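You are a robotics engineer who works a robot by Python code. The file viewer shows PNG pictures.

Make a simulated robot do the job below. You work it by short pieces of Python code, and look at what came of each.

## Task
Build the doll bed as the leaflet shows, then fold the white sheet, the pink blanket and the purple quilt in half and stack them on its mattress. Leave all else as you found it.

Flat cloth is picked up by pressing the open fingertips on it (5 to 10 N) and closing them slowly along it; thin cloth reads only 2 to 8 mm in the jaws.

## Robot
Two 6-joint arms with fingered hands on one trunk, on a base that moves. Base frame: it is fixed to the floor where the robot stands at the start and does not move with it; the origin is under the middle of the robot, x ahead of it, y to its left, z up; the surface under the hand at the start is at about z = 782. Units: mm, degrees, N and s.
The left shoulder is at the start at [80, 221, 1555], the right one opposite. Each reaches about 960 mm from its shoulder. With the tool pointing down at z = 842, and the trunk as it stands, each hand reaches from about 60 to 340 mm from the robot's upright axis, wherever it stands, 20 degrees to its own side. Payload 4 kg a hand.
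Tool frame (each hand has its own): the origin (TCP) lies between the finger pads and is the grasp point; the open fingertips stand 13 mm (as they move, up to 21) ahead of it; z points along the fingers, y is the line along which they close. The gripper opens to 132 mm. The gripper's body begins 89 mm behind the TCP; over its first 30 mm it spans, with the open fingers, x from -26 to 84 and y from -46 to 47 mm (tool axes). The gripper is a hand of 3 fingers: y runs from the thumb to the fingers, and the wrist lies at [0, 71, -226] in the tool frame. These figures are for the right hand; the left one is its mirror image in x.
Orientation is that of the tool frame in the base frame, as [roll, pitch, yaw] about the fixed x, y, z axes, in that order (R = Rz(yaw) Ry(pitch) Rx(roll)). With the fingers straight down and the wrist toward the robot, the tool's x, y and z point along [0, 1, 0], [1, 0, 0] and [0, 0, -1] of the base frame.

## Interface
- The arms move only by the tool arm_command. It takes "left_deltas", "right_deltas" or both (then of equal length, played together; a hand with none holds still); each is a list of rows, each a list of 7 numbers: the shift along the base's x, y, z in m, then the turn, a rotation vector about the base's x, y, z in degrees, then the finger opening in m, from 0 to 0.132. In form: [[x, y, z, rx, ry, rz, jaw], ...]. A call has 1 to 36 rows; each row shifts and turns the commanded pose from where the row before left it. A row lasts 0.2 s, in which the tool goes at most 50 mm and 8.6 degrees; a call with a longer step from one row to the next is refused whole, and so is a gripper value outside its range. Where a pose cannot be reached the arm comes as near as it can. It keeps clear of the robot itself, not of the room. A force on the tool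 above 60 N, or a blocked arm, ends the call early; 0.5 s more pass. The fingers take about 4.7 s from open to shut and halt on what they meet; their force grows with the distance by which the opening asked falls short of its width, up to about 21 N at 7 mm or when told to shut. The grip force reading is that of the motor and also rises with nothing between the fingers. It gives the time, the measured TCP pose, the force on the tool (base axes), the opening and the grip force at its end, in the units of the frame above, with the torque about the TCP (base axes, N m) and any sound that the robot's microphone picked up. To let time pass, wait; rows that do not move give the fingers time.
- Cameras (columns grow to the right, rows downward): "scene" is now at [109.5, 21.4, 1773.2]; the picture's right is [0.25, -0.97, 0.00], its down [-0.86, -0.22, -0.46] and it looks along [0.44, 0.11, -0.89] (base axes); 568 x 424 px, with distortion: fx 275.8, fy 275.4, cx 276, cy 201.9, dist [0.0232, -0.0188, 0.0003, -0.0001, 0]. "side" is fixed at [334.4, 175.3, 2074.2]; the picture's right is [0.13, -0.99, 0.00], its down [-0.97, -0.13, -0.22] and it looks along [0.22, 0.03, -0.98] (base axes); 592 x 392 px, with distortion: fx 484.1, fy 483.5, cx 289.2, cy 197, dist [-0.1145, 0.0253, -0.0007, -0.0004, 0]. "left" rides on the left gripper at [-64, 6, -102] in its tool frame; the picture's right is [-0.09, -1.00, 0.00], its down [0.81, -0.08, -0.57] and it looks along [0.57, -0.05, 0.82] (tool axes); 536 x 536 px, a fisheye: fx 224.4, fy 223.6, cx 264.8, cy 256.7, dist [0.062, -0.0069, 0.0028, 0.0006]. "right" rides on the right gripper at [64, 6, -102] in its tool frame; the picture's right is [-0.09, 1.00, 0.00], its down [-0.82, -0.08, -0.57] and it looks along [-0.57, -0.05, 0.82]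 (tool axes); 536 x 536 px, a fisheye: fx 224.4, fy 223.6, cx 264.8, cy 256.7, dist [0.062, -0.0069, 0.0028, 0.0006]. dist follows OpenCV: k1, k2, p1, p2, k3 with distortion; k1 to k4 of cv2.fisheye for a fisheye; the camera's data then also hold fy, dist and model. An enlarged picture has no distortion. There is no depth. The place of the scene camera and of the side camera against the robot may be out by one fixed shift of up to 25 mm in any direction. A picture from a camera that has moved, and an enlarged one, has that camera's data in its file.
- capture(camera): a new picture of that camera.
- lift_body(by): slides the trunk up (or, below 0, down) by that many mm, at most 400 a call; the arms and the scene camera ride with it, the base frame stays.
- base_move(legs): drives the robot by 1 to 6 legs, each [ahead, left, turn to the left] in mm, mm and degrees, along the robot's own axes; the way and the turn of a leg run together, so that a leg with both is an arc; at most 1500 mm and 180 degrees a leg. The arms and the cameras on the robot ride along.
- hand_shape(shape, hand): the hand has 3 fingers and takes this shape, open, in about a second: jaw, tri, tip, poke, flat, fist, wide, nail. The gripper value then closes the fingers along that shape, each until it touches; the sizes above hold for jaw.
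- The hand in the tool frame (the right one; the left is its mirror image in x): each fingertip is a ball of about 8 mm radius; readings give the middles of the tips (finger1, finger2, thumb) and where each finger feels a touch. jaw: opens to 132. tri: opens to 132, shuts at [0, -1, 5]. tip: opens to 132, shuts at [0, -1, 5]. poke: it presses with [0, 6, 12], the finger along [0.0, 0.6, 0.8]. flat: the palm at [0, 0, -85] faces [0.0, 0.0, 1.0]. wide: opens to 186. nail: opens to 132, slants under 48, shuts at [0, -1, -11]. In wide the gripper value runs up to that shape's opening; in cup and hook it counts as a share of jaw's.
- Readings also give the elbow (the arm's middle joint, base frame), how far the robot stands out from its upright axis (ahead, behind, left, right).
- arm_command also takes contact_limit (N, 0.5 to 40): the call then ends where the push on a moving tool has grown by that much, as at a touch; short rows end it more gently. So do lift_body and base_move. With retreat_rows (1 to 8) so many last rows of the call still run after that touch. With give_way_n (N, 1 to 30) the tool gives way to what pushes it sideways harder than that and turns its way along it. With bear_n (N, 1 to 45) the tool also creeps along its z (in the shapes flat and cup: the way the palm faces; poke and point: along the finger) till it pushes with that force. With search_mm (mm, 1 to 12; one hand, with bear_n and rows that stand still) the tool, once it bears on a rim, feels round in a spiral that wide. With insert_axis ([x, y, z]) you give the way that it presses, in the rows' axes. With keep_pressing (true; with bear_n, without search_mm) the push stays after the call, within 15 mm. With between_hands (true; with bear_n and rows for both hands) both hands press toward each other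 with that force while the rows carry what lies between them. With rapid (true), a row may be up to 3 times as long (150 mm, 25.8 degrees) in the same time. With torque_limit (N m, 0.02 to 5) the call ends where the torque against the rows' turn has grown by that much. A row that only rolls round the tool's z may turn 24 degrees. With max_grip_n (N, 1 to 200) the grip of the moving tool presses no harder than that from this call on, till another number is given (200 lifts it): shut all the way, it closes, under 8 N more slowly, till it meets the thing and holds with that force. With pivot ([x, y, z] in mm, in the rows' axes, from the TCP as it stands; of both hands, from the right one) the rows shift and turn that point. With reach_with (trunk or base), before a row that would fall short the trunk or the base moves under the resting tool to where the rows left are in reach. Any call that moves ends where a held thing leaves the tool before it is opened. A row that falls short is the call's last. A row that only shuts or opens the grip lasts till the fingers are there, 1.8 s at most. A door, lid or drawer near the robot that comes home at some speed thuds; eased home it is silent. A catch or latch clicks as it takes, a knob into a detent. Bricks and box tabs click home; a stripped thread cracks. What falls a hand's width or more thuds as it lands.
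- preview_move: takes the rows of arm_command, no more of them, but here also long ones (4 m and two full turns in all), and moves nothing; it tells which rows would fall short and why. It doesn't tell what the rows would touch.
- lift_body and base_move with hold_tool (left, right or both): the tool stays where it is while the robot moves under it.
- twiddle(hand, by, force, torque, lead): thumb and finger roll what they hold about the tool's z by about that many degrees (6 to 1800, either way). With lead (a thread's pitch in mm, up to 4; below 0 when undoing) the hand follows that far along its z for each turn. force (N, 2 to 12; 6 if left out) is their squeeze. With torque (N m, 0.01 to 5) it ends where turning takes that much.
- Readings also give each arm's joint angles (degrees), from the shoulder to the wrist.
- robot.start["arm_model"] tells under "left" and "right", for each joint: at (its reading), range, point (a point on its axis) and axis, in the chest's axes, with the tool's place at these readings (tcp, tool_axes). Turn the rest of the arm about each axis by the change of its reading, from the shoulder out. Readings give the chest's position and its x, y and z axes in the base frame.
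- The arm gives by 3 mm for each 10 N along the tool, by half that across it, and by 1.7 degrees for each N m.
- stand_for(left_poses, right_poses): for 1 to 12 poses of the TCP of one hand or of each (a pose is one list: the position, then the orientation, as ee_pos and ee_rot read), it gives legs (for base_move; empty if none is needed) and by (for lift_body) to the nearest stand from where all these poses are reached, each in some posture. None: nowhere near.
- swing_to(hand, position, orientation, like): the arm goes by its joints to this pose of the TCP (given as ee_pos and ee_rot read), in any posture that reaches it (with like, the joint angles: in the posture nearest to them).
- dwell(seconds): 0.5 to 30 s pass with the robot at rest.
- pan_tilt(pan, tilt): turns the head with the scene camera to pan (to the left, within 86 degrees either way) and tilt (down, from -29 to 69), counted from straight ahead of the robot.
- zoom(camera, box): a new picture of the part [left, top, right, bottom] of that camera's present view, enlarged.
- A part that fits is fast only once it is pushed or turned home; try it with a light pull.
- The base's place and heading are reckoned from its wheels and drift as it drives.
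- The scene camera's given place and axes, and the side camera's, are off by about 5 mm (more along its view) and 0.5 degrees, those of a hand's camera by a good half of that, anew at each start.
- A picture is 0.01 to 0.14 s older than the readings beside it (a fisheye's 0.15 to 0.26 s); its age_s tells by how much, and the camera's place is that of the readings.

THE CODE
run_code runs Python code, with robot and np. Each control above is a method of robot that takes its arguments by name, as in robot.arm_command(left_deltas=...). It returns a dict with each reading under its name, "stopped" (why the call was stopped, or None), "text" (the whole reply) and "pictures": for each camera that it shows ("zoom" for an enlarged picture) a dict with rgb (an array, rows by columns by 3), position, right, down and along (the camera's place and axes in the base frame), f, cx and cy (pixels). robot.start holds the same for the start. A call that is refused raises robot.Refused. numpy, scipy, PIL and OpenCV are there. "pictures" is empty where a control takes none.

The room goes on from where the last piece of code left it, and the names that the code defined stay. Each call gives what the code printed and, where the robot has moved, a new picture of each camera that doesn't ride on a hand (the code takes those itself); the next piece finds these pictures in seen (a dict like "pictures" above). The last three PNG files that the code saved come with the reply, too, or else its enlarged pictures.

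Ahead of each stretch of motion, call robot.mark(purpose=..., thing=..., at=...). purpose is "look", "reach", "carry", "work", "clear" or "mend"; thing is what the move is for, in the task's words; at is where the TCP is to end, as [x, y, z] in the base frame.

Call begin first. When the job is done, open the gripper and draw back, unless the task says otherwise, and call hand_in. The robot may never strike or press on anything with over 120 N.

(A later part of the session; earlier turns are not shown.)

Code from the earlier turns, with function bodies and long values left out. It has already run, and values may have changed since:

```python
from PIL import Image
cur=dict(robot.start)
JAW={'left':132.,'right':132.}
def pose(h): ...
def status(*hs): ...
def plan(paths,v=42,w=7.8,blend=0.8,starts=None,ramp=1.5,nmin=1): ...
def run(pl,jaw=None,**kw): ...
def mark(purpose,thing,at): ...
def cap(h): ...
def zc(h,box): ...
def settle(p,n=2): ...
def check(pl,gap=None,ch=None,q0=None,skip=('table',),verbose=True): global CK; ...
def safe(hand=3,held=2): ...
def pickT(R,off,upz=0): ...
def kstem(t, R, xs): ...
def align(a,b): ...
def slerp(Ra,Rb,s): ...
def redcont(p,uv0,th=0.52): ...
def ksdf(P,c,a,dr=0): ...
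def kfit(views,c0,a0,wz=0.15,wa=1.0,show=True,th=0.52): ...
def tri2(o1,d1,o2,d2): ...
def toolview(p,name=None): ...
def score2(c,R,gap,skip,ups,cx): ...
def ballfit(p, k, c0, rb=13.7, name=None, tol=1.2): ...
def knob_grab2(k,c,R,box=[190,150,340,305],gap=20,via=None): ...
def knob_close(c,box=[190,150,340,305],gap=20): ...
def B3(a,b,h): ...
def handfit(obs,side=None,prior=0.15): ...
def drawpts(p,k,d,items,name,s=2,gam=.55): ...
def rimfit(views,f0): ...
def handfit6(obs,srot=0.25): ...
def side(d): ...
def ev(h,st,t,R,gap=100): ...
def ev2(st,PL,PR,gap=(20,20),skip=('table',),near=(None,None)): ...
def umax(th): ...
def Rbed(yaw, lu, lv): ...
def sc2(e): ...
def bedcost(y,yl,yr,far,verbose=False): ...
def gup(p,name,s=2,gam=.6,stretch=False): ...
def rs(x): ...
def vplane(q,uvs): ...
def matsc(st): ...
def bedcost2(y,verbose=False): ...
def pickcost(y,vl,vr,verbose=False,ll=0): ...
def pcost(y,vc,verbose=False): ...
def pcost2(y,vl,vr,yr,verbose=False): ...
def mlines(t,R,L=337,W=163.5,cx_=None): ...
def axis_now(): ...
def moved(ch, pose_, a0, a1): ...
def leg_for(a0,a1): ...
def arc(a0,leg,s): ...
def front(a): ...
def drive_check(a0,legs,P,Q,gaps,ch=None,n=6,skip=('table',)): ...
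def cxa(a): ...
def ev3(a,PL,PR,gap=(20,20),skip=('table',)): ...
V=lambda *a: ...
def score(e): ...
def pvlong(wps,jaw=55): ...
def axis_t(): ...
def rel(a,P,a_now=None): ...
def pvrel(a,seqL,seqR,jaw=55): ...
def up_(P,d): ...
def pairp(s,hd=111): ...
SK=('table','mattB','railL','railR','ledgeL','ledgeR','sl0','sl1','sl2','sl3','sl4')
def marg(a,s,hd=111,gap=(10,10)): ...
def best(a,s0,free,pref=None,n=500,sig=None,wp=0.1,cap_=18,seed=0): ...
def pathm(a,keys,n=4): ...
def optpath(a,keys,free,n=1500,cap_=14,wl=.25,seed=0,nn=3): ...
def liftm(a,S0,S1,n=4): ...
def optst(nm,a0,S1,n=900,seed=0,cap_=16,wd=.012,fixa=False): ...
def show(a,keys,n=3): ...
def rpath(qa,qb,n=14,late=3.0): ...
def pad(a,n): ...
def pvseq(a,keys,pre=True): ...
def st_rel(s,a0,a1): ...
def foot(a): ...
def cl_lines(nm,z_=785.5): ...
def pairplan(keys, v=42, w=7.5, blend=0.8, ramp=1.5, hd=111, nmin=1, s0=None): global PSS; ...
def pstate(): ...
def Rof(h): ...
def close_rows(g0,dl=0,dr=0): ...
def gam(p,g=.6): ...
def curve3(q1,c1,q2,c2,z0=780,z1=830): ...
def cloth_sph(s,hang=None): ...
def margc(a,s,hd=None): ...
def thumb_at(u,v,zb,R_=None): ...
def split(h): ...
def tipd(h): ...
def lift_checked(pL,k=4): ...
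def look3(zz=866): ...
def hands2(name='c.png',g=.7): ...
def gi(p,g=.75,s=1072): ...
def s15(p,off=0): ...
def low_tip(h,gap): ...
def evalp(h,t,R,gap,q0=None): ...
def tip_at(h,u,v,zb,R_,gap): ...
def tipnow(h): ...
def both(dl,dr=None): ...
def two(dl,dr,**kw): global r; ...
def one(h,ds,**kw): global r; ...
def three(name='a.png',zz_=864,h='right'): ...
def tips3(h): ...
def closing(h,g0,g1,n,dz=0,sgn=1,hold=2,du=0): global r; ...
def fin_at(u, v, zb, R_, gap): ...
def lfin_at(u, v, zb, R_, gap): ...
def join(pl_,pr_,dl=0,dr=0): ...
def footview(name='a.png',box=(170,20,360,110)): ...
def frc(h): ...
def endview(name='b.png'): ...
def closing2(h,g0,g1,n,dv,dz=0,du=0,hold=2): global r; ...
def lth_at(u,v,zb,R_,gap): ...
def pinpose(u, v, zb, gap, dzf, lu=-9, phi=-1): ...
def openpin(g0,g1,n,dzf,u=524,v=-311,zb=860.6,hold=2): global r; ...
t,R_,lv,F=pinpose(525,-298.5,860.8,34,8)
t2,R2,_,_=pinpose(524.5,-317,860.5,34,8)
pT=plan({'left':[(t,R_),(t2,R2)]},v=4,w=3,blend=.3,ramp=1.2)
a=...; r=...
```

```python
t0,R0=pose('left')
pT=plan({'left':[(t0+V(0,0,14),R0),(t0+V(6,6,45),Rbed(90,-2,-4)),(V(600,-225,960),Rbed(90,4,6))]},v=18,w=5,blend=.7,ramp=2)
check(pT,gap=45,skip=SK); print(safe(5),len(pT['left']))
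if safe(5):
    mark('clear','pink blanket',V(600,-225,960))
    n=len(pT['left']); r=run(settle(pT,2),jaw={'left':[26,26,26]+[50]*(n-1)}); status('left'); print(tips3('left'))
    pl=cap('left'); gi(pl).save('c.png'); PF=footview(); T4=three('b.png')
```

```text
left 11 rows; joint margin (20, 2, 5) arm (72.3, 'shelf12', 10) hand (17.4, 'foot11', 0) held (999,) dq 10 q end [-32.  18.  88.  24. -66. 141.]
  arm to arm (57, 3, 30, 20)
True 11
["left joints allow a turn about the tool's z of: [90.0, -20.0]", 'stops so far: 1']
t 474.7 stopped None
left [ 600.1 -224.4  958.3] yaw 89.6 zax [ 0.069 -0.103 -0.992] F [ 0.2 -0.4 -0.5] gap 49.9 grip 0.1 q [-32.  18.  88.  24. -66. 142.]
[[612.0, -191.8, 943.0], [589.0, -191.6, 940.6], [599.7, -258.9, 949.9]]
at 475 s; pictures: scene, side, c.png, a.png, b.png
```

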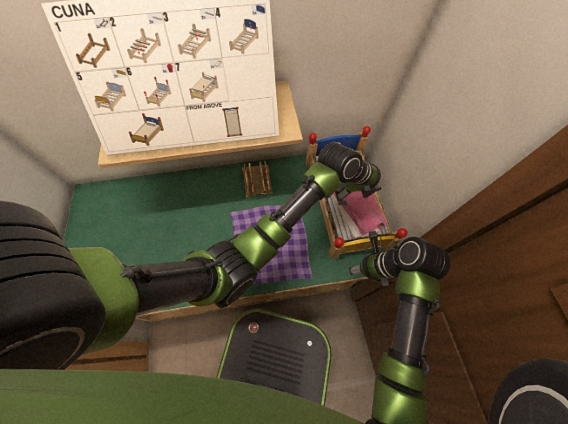

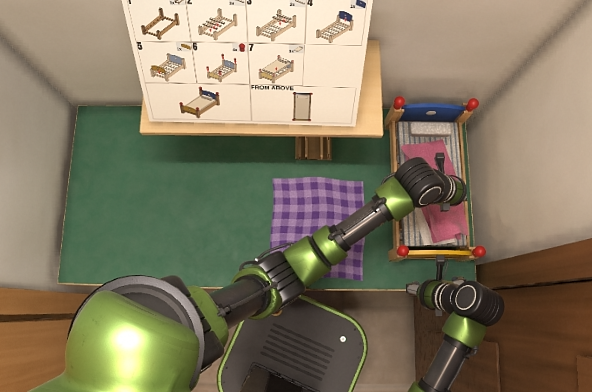

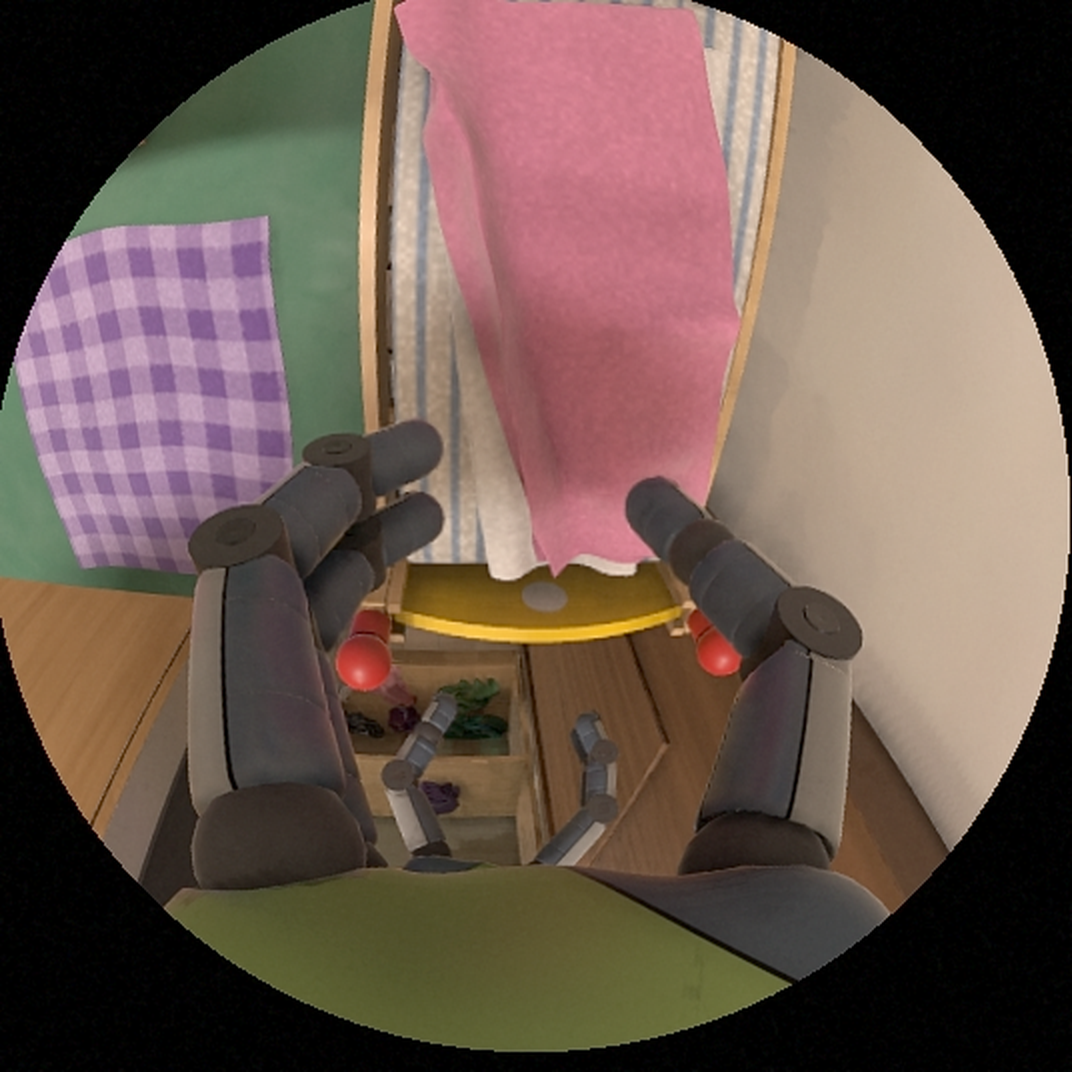

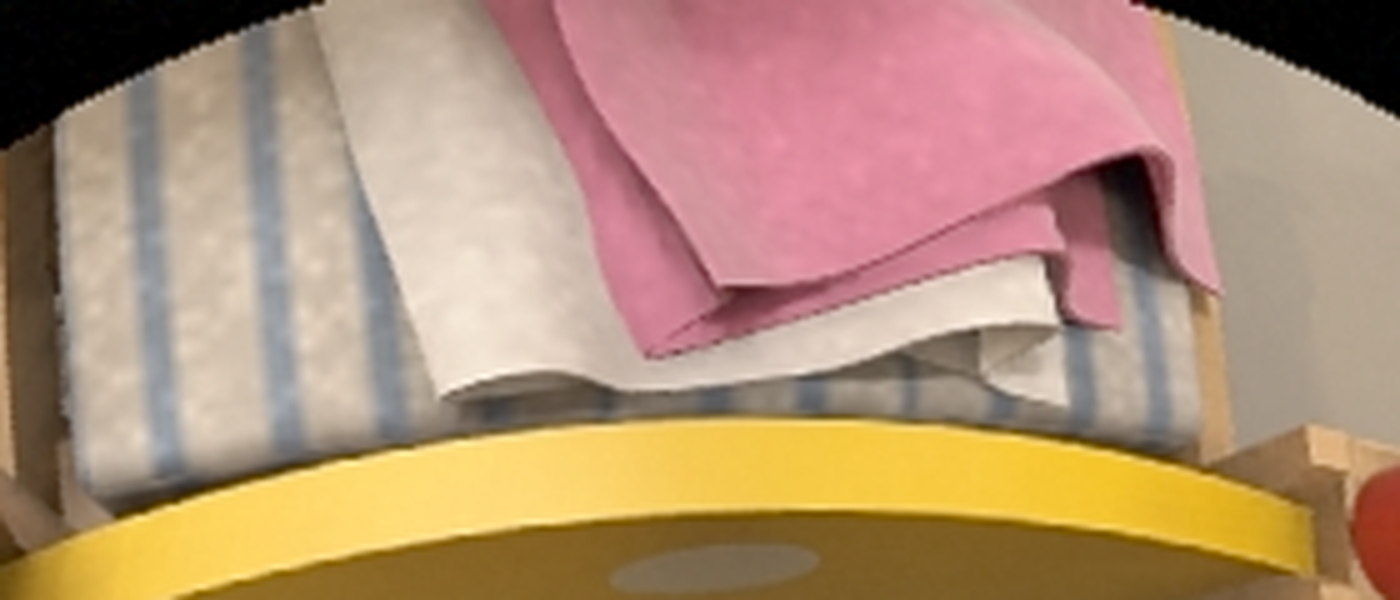

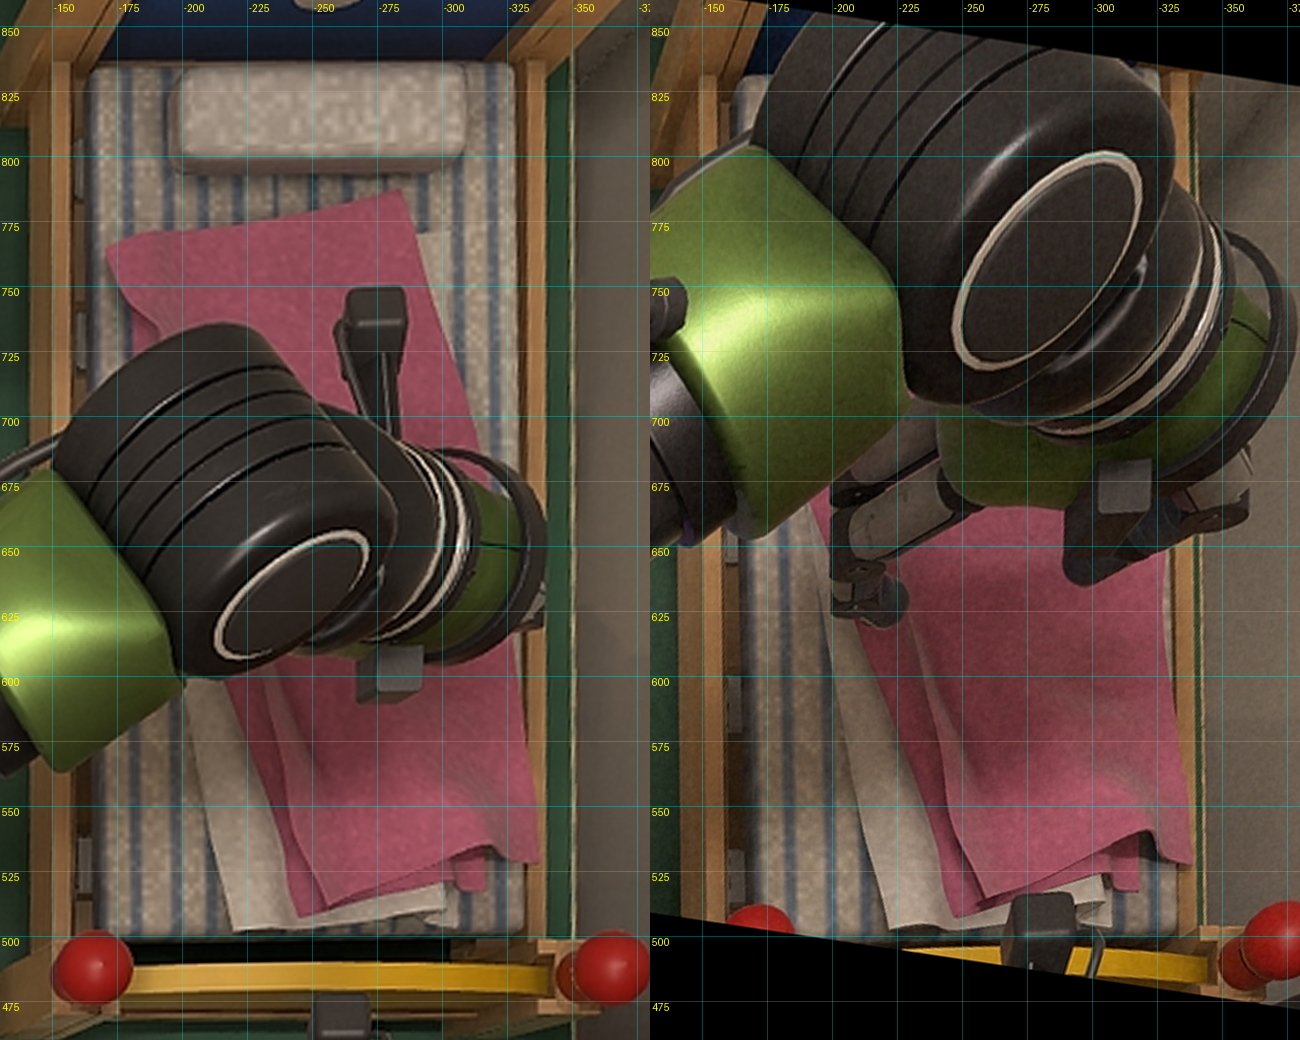

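```python
a=zc('left',[190,130,350,310]); gi(a).save('a.png'); ZN=a
b=zc('left',[180,10,300,150]); gi(b).save('b.png'); ZF=b
c=zc('right',[205,10,305,90]); gi(c).save('c.png'); ZR=c; print(a['f'],b['f'],c['f'])
```

```text
593.4 411.2 616.7
at 475 s; pictures: a.png, b.png, c.png
```

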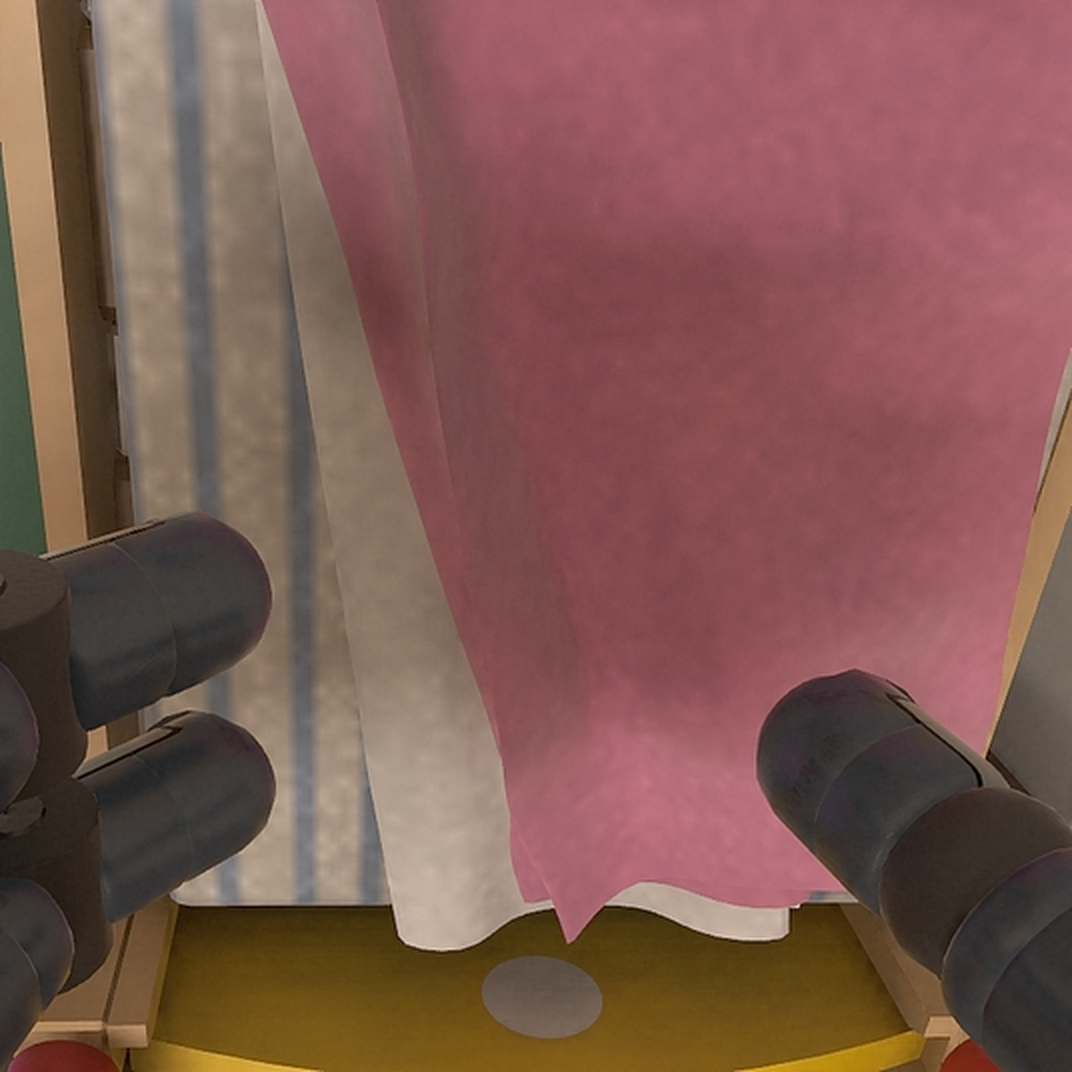

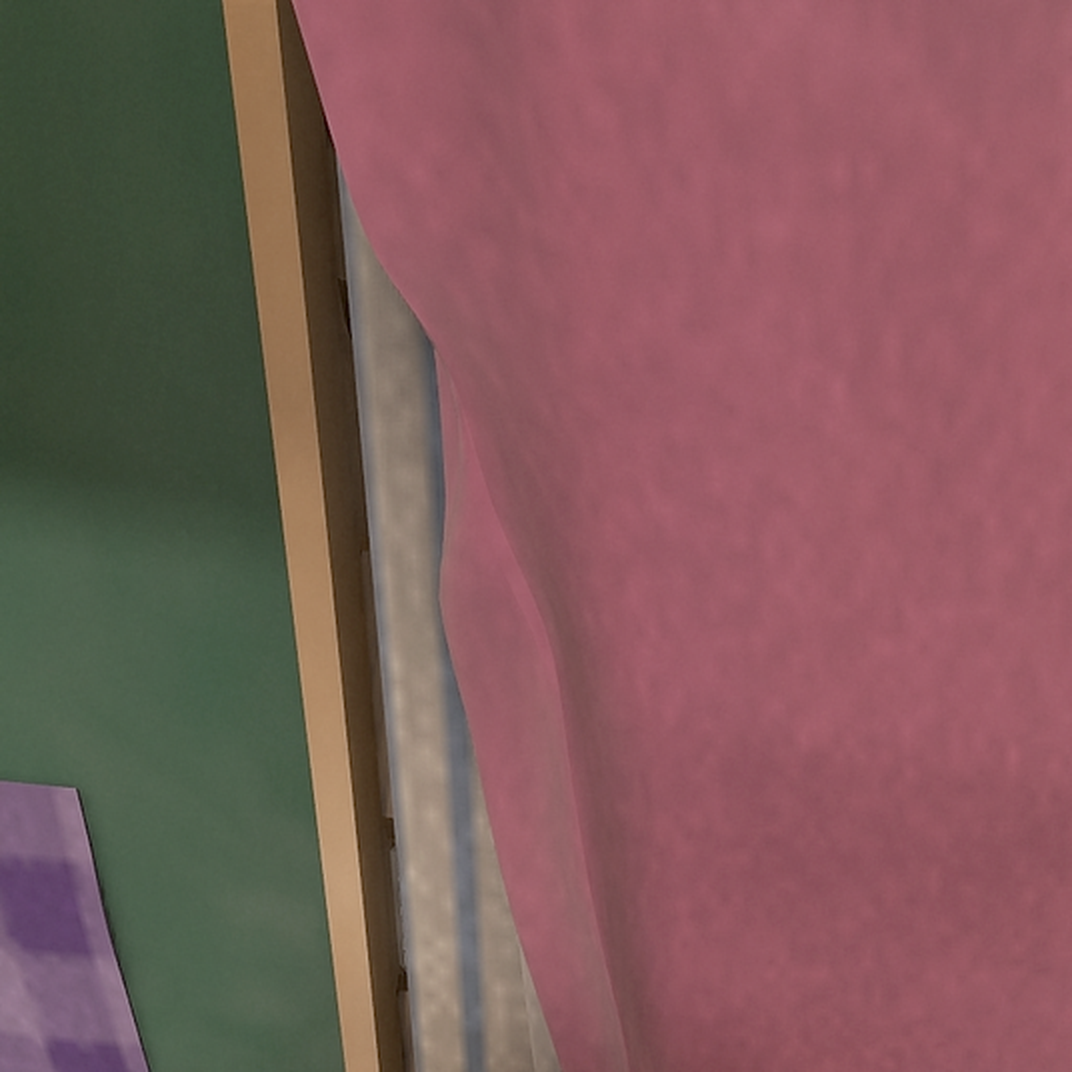

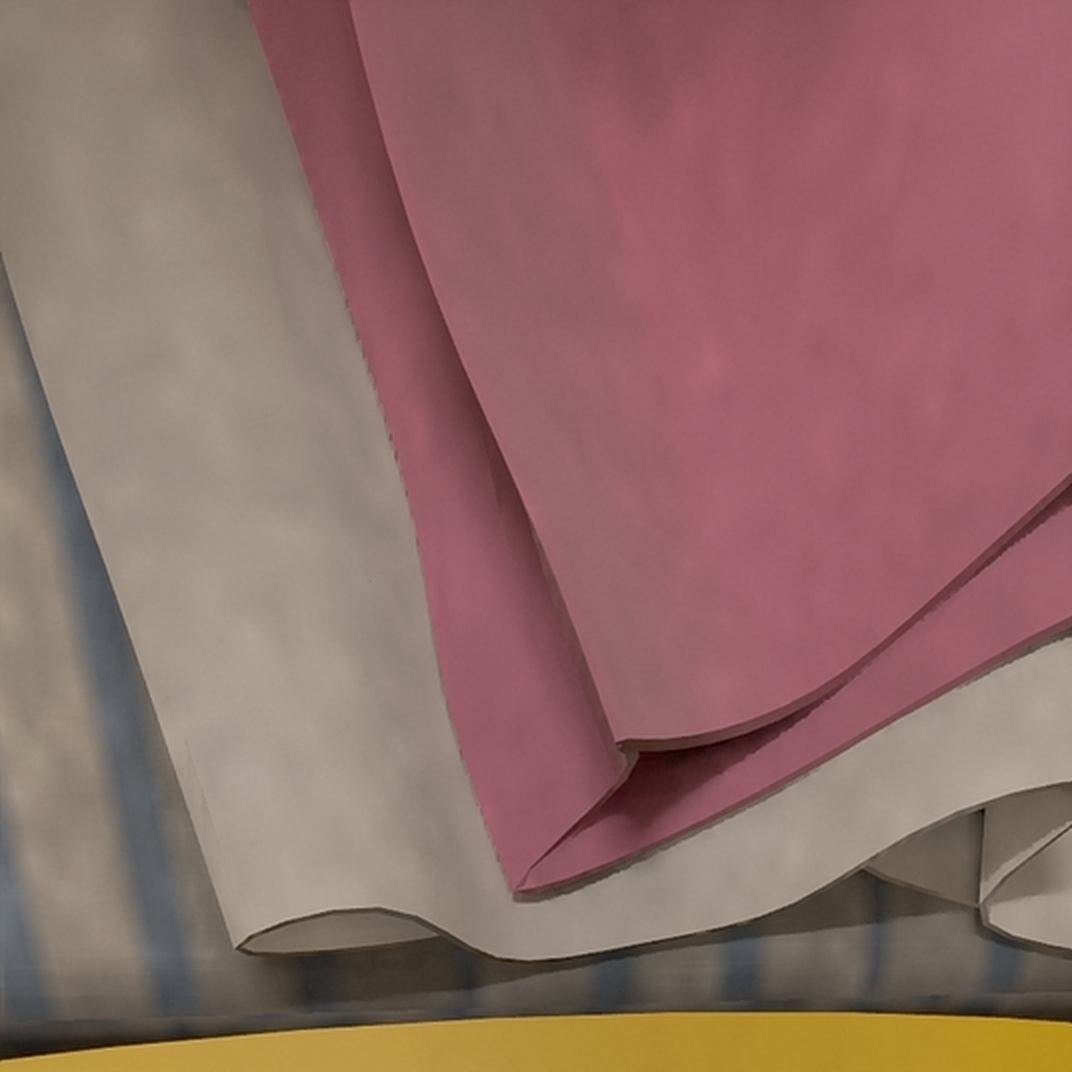

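```python
import inspect
names=['pairp','pstate','pairplan','show','tipd','lift_checked','cl_lines','evalp','tip_at','lfin_at','lth_at','fin_at','tips3','tipnow','frc','one','two','closing','closing2','join','look3','three','hands2','footview','gi','cap','zc','zat','ortho','tc','tri','curve3','sc','onz','Rbed','rot','pose','status','cur','upd','plan','settle','check','safe','pv','run','rowsd','step','mark','tb','bt']
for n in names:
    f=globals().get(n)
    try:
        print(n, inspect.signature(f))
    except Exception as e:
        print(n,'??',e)
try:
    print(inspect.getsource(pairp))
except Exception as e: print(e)
status()
```

```text
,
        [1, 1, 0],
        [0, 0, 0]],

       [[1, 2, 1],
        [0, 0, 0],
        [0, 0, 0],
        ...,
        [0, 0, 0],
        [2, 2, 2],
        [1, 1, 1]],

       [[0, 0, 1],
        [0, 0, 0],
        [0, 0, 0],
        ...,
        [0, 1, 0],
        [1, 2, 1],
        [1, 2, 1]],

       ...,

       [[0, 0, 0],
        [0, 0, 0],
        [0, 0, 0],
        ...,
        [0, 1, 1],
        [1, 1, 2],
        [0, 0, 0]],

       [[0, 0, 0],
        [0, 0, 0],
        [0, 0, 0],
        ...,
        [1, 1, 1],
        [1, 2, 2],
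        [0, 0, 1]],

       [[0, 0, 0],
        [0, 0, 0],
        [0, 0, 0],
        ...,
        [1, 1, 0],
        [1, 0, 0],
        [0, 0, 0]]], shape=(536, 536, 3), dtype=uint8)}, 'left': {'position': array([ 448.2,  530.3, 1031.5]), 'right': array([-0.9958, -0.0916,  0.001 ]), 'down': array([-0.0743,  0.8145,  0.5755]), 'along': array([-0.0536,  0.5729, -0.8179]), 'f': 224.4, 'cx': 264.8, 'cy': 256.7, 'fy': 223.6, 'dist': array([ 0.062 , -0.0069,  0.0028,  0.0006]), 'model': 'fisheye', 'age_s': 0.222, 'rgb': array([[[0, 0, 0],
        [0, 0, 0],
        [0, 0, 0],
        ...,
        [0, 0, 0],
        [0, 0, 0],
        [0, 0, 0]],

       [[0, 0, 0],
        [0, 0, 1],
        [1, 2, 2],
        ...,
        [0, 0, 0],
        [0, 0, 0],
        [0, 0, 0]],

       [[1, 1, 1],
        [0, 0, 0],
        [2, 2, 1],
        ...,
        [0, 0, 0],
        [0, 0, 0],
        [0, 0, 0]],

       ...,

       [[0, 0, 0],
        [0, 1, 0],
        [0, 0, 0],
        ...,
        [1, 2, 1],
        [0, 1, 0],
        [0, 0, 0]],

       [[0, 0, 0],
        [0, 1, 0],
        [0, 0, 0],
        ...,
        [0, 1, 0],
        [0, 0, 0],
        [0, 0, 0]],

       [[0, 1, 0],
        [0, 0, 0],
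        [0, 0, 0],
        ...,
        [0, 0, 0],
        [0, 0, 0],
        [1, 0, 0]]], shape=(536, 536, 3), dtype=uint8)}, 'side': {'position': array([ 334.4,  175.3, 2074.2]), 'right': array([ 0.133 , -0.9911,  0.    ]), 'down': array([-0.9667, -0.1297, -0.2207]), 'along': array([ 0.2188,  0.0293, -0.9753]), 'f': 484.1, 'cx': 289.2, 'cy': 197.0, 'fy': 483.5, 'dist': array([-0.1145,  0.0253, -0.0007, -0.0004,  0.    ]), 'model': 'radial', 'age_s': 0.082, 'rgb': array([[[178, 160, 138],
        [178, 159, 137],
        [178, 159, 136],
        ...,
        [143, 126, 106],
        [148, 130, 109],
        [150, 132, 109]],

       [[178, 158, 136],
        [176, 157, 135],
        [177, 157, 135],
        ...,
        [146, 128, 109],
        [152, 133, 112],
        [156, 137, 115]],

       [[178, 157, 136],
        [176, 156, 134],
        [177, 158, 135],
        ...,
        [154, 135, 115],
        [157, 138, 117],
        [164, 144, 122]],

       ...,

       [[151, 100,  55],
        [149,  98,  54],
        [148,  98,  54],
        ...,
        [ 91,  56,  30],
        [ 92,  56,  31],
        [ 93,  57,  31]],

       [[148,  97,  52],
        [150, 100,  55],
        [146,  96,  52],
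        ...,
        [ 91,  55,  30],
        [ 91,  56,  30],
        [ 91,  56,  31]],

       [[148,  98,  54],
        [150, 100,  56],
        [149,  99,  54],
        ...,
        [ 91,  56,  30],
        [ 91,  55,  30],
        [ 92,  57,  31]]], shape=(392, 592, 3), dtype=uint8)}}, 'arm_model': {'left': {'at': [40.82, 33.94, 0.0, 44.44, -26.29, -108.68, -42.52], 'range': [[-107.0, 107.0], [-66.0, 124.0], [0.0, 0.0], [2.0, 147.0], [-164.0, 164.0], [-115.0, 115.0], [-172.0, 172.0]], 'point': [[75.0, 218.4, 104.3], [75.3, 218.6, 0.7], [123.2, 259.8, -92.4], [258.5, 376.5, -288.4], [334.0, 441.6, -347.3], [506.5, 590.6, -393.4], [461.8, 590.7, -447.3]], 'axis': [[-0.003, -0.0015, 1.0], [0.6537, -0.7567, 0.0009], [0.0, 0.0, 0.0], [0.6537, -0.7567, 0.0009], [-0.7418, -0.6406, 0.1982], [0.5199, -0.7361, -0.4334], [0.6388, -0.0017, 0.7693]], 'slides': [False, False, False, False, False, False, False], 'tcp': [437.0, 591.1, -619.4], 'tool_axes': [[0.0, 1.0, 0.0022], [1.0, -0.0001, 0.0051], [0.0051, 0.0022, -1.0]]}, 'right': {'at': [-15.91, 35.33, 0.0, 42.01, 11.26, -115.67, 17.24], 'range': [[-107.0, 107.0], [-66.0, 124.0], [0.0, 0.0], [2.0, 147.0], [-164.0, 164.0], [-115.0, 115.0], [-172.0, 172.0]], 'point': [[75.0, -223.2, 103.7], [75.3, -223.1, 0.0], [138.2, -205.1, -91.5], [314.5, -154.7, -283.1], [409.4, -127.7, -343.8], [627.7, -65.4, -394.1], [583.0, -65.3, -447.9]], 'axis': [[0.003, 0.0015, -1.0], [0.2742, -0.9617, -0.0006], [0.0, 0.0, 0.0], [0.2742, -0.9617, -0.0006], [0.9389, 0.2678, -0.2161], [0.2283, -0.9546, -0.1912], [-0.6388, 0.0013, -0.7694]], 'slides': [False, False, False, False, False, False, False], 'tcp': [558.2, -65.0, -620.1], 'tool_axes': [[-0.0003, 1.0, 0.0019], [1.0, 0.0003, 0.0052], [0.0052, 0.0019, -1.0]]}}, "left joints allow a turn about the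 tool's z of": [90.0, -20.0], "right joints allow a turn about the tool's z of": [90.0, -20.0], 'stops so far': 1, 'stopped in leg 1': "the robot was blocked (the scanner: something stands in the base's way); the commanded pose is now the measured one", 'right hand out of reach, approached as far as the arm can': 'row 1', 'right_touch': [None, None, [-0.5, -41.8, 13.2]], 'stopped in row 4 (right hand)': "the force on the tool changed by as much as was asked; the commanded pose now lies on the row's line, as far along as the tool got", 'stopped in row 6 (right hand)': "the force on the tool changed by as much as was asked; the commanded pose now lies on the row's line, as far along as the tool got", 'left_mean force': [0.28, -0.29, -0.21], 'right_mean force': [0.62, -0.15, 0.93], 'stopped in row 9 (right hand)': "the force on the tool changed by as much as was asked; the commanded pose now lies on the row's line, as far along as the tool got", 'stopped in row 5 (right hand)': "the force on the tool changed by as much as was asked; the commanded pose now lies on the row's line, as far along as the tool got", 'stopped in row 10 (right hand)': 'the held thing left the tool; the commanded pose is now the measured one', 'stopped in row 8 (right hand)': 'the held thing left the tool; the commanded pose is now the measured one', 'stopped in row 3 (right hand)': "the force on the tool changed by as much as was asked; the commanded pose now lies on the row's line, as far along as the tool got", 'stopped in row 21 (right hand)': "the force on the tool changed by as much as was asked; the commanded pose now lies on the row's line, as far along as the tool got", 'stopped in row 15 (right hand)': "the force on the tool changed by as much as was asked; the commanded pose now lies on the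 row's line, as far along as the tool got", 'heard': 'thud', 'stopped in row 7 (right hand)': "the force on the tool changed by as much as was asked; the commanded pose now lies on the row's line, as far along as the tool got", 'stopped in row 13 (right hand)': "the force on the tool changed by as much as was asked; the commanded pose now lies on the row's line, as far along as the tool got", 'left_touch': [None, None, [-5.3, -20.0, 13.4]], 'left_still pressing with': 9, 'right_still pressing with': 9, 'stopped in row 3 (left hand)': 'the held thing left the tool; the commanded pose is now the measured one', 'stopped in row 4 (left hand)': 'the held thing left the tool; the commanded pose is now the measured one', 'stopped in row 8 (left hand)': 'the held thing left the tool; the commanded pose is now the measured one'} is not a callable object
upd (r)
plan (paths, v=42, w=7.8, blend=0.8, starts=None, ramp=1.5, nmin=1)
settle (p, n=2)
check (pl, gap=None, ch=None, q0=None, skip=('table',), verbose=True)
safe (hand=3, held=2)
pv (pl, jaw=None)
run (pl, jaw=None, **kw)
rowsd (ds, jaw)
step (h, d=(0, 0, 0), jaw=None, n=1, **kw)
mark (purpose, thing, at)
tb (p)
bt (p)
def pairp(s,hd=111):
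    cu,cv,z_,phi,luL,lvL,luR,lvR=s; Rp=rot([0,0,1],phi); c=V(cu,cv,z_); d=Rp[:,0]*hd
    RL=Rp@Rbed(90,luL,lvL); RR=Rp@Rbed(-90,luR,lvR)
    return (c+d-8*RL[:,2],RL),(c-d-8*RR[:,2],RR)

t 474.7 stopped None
at 475 s; pictures: none, as the robot has not moved
```

```python
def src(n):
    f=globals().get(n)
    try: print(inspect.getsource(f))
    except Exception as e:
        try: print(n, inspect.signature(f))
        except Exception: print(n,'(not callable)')
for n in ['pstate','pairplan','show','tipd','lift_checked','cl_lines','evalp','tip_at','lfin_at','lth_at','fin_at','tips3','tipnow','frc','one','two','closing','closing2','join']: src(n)
```

```text
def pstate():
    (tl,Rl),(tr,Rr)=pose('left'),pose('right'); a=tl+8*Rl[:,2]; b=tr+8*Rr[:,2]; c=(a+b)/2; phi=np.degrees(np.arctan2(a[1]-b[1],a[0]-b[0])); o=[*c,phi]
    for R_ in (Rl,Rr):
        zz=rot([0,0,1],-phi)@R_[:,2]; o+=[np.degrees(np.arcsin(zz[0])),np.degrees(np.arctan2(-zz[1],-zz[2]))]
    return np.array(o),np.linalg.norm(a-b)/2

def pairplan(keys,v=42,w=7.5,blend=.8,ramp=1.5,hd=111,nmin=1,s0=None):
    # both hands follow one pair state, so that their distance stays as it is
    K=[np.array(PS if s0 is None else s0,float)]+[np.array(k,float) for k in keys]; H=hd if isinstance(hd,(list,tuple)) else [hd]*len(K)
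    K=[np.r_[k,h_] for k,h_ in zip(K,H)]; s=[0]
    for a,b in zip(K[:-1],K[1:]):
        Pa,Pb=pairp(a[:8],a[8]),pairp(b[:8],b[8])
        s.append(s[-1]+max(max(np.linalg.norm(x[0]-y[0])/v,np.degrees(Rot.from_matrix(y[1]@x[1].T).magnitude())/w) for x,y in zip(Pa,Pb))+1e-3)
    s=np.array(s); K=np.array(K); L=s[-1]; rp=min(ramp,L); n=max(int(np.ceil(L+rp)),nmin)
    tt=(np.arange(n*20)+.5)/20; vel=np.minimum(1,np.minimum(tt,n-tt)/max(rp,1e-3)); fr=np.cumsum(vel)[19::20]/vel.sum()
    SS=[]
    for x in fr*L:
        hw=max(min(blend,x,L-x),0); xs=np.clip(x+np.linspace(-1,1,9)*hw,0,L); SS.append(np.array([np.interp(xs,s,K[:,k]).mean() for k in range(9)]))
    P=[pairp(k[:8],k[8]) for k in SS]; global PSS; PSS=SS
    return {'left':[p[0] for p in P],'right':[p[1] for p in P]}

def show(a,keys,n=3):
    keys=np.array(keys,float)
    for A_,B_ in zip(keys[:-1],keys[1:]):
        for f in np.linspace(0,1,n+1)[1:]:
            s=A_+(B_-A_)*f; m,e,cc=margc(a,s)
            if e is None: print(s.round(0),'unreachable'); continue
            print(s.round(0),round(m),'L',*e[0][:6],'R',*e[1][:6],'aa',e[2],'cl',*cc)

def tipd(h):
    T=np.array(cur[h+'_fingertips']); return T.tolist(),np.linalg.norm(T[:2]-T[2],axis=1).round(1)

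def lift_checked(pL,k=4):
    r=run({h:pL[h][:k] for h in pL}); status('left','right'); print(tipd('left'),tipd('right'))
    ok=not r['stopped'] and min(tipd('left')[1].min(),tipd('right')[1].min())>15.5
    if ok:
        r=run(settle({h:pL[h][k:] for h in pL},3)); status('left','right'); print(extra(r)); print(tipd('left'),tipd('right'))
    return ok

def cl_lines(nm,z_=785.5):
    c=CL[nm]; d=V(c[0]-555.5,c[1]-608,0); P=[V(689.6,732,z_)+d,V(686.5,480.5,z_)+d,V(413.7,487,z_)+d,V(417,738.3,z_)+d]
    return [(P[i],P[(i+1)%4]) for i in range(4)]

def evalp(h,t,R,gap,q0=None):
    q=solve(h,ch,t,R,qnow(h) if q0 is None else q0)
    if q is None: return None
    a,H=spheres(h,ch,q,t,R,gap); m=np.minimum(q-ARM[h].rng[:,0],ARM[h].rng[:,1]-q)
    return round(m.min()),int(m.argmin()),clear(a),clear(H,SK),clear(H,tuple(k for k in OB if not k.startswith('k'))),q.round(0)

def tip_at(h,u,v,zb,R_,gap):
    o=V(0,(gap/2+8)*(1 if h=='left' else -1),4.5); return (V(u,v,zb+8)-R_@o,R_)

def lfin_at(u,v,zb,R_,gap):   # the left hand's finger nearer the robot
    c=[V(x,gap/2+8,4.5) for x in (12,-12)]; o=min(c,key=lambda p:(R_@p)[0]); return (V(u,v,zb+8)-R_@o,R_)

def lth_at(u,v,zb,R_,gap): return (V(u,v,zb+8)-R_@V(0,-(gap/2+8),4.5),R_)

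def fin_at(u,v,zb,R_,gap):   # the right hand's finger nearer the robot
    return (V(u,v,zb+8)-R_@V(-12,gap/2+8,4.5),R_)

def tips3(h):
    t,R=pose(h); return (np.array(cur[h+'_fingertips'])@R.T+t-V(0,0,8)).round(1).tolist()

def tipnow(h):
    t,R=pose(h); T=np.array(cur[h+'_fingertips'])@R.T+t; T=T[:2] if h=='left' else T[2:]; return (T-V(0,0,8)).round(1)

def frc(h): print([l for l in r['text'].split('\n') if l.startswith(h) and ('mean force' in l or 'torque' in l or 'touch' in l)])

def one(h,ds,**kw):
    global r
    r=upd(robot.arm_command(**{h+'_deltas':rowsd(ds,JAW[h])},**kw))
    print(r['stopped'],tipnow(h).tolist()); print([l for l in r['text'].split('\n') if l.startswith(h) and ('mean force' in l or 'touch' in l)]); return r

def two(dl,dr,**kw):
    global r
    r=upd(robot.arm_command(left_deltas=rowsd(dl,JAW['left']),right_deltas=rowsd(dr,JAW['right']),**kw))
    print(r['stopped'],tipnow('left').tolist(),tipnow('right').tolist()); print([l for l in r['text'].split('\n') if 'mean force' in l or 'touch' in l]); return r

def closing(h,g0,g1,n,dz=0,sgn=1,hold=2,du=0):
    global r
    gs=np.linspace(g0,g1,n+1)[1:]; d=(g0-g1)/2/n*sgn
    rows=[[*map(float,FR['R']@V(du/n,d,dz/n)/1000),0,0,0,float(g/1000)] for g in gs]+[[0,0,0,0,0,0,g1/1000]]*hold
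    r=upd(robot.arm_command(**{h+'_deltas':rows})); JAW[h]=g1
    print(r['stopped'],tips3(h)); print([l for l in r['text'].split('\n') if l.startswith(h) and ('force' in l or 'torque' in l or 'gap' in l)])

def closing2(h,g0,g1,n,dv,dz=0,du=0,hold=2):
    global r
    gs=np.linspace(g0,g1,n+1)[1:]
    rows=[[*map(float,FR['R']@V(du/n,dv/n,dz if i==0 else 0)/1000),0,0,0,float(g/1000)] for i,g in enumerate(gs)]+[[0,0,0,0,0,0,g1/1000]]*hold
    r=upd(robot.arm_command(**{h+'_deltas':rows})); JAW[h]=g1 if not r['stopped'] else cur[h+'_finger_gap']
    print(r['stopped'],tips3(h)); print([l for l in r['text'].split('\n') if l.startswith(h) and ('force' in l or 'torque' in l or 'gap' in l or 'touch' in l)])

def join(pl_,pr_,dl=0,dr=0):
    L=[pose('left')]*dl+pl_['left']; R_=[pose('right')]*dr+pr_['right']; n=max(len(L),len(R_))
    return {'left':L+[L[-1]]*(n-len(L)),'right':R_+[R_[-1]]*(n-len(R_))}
at 475 s; pictures: none, as the robot has not moved
```

```python
status('left','right')
T4=three('a.png'); pl,pr=hands2('b.png')
ps=robot.capture(camera='side')['pictures']['side']; pc=robot.capture(camera='scene')['pictures']['scene']
W=Image.new('RGB',(1184,784+848)); W.paste(Image.fromarray(ps['rgb']).resize((1184,784),Image.LANCZOS),(0,0)); W.paste(Image.fromarray(pc['rgb']).resize((1136,848),Image.LANCZOS),(0,784)); W.save('c.png')
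```

```text
t 474.7 stopped None
left [ 600.1 -224.4  958.3] yaw 89.6 zax [ 0.069 -0.103 -0.992] F [ 0.2 -0.4 -0.5] gap 49.9 grip 0.1 q [-32.  18.  88.  24. -66. 142.]
right [ 403.5 -237.7  901.1] yaw -89.8 zax [ 0.209 -0.246 -0.947] F [ 0.5 -0.4  0.9] gap 74.7 grip 0.0 q [   4.  -20.  122.   28. -103.   64.]
at 475 s; pictures: a.png, b.png, c.png
```

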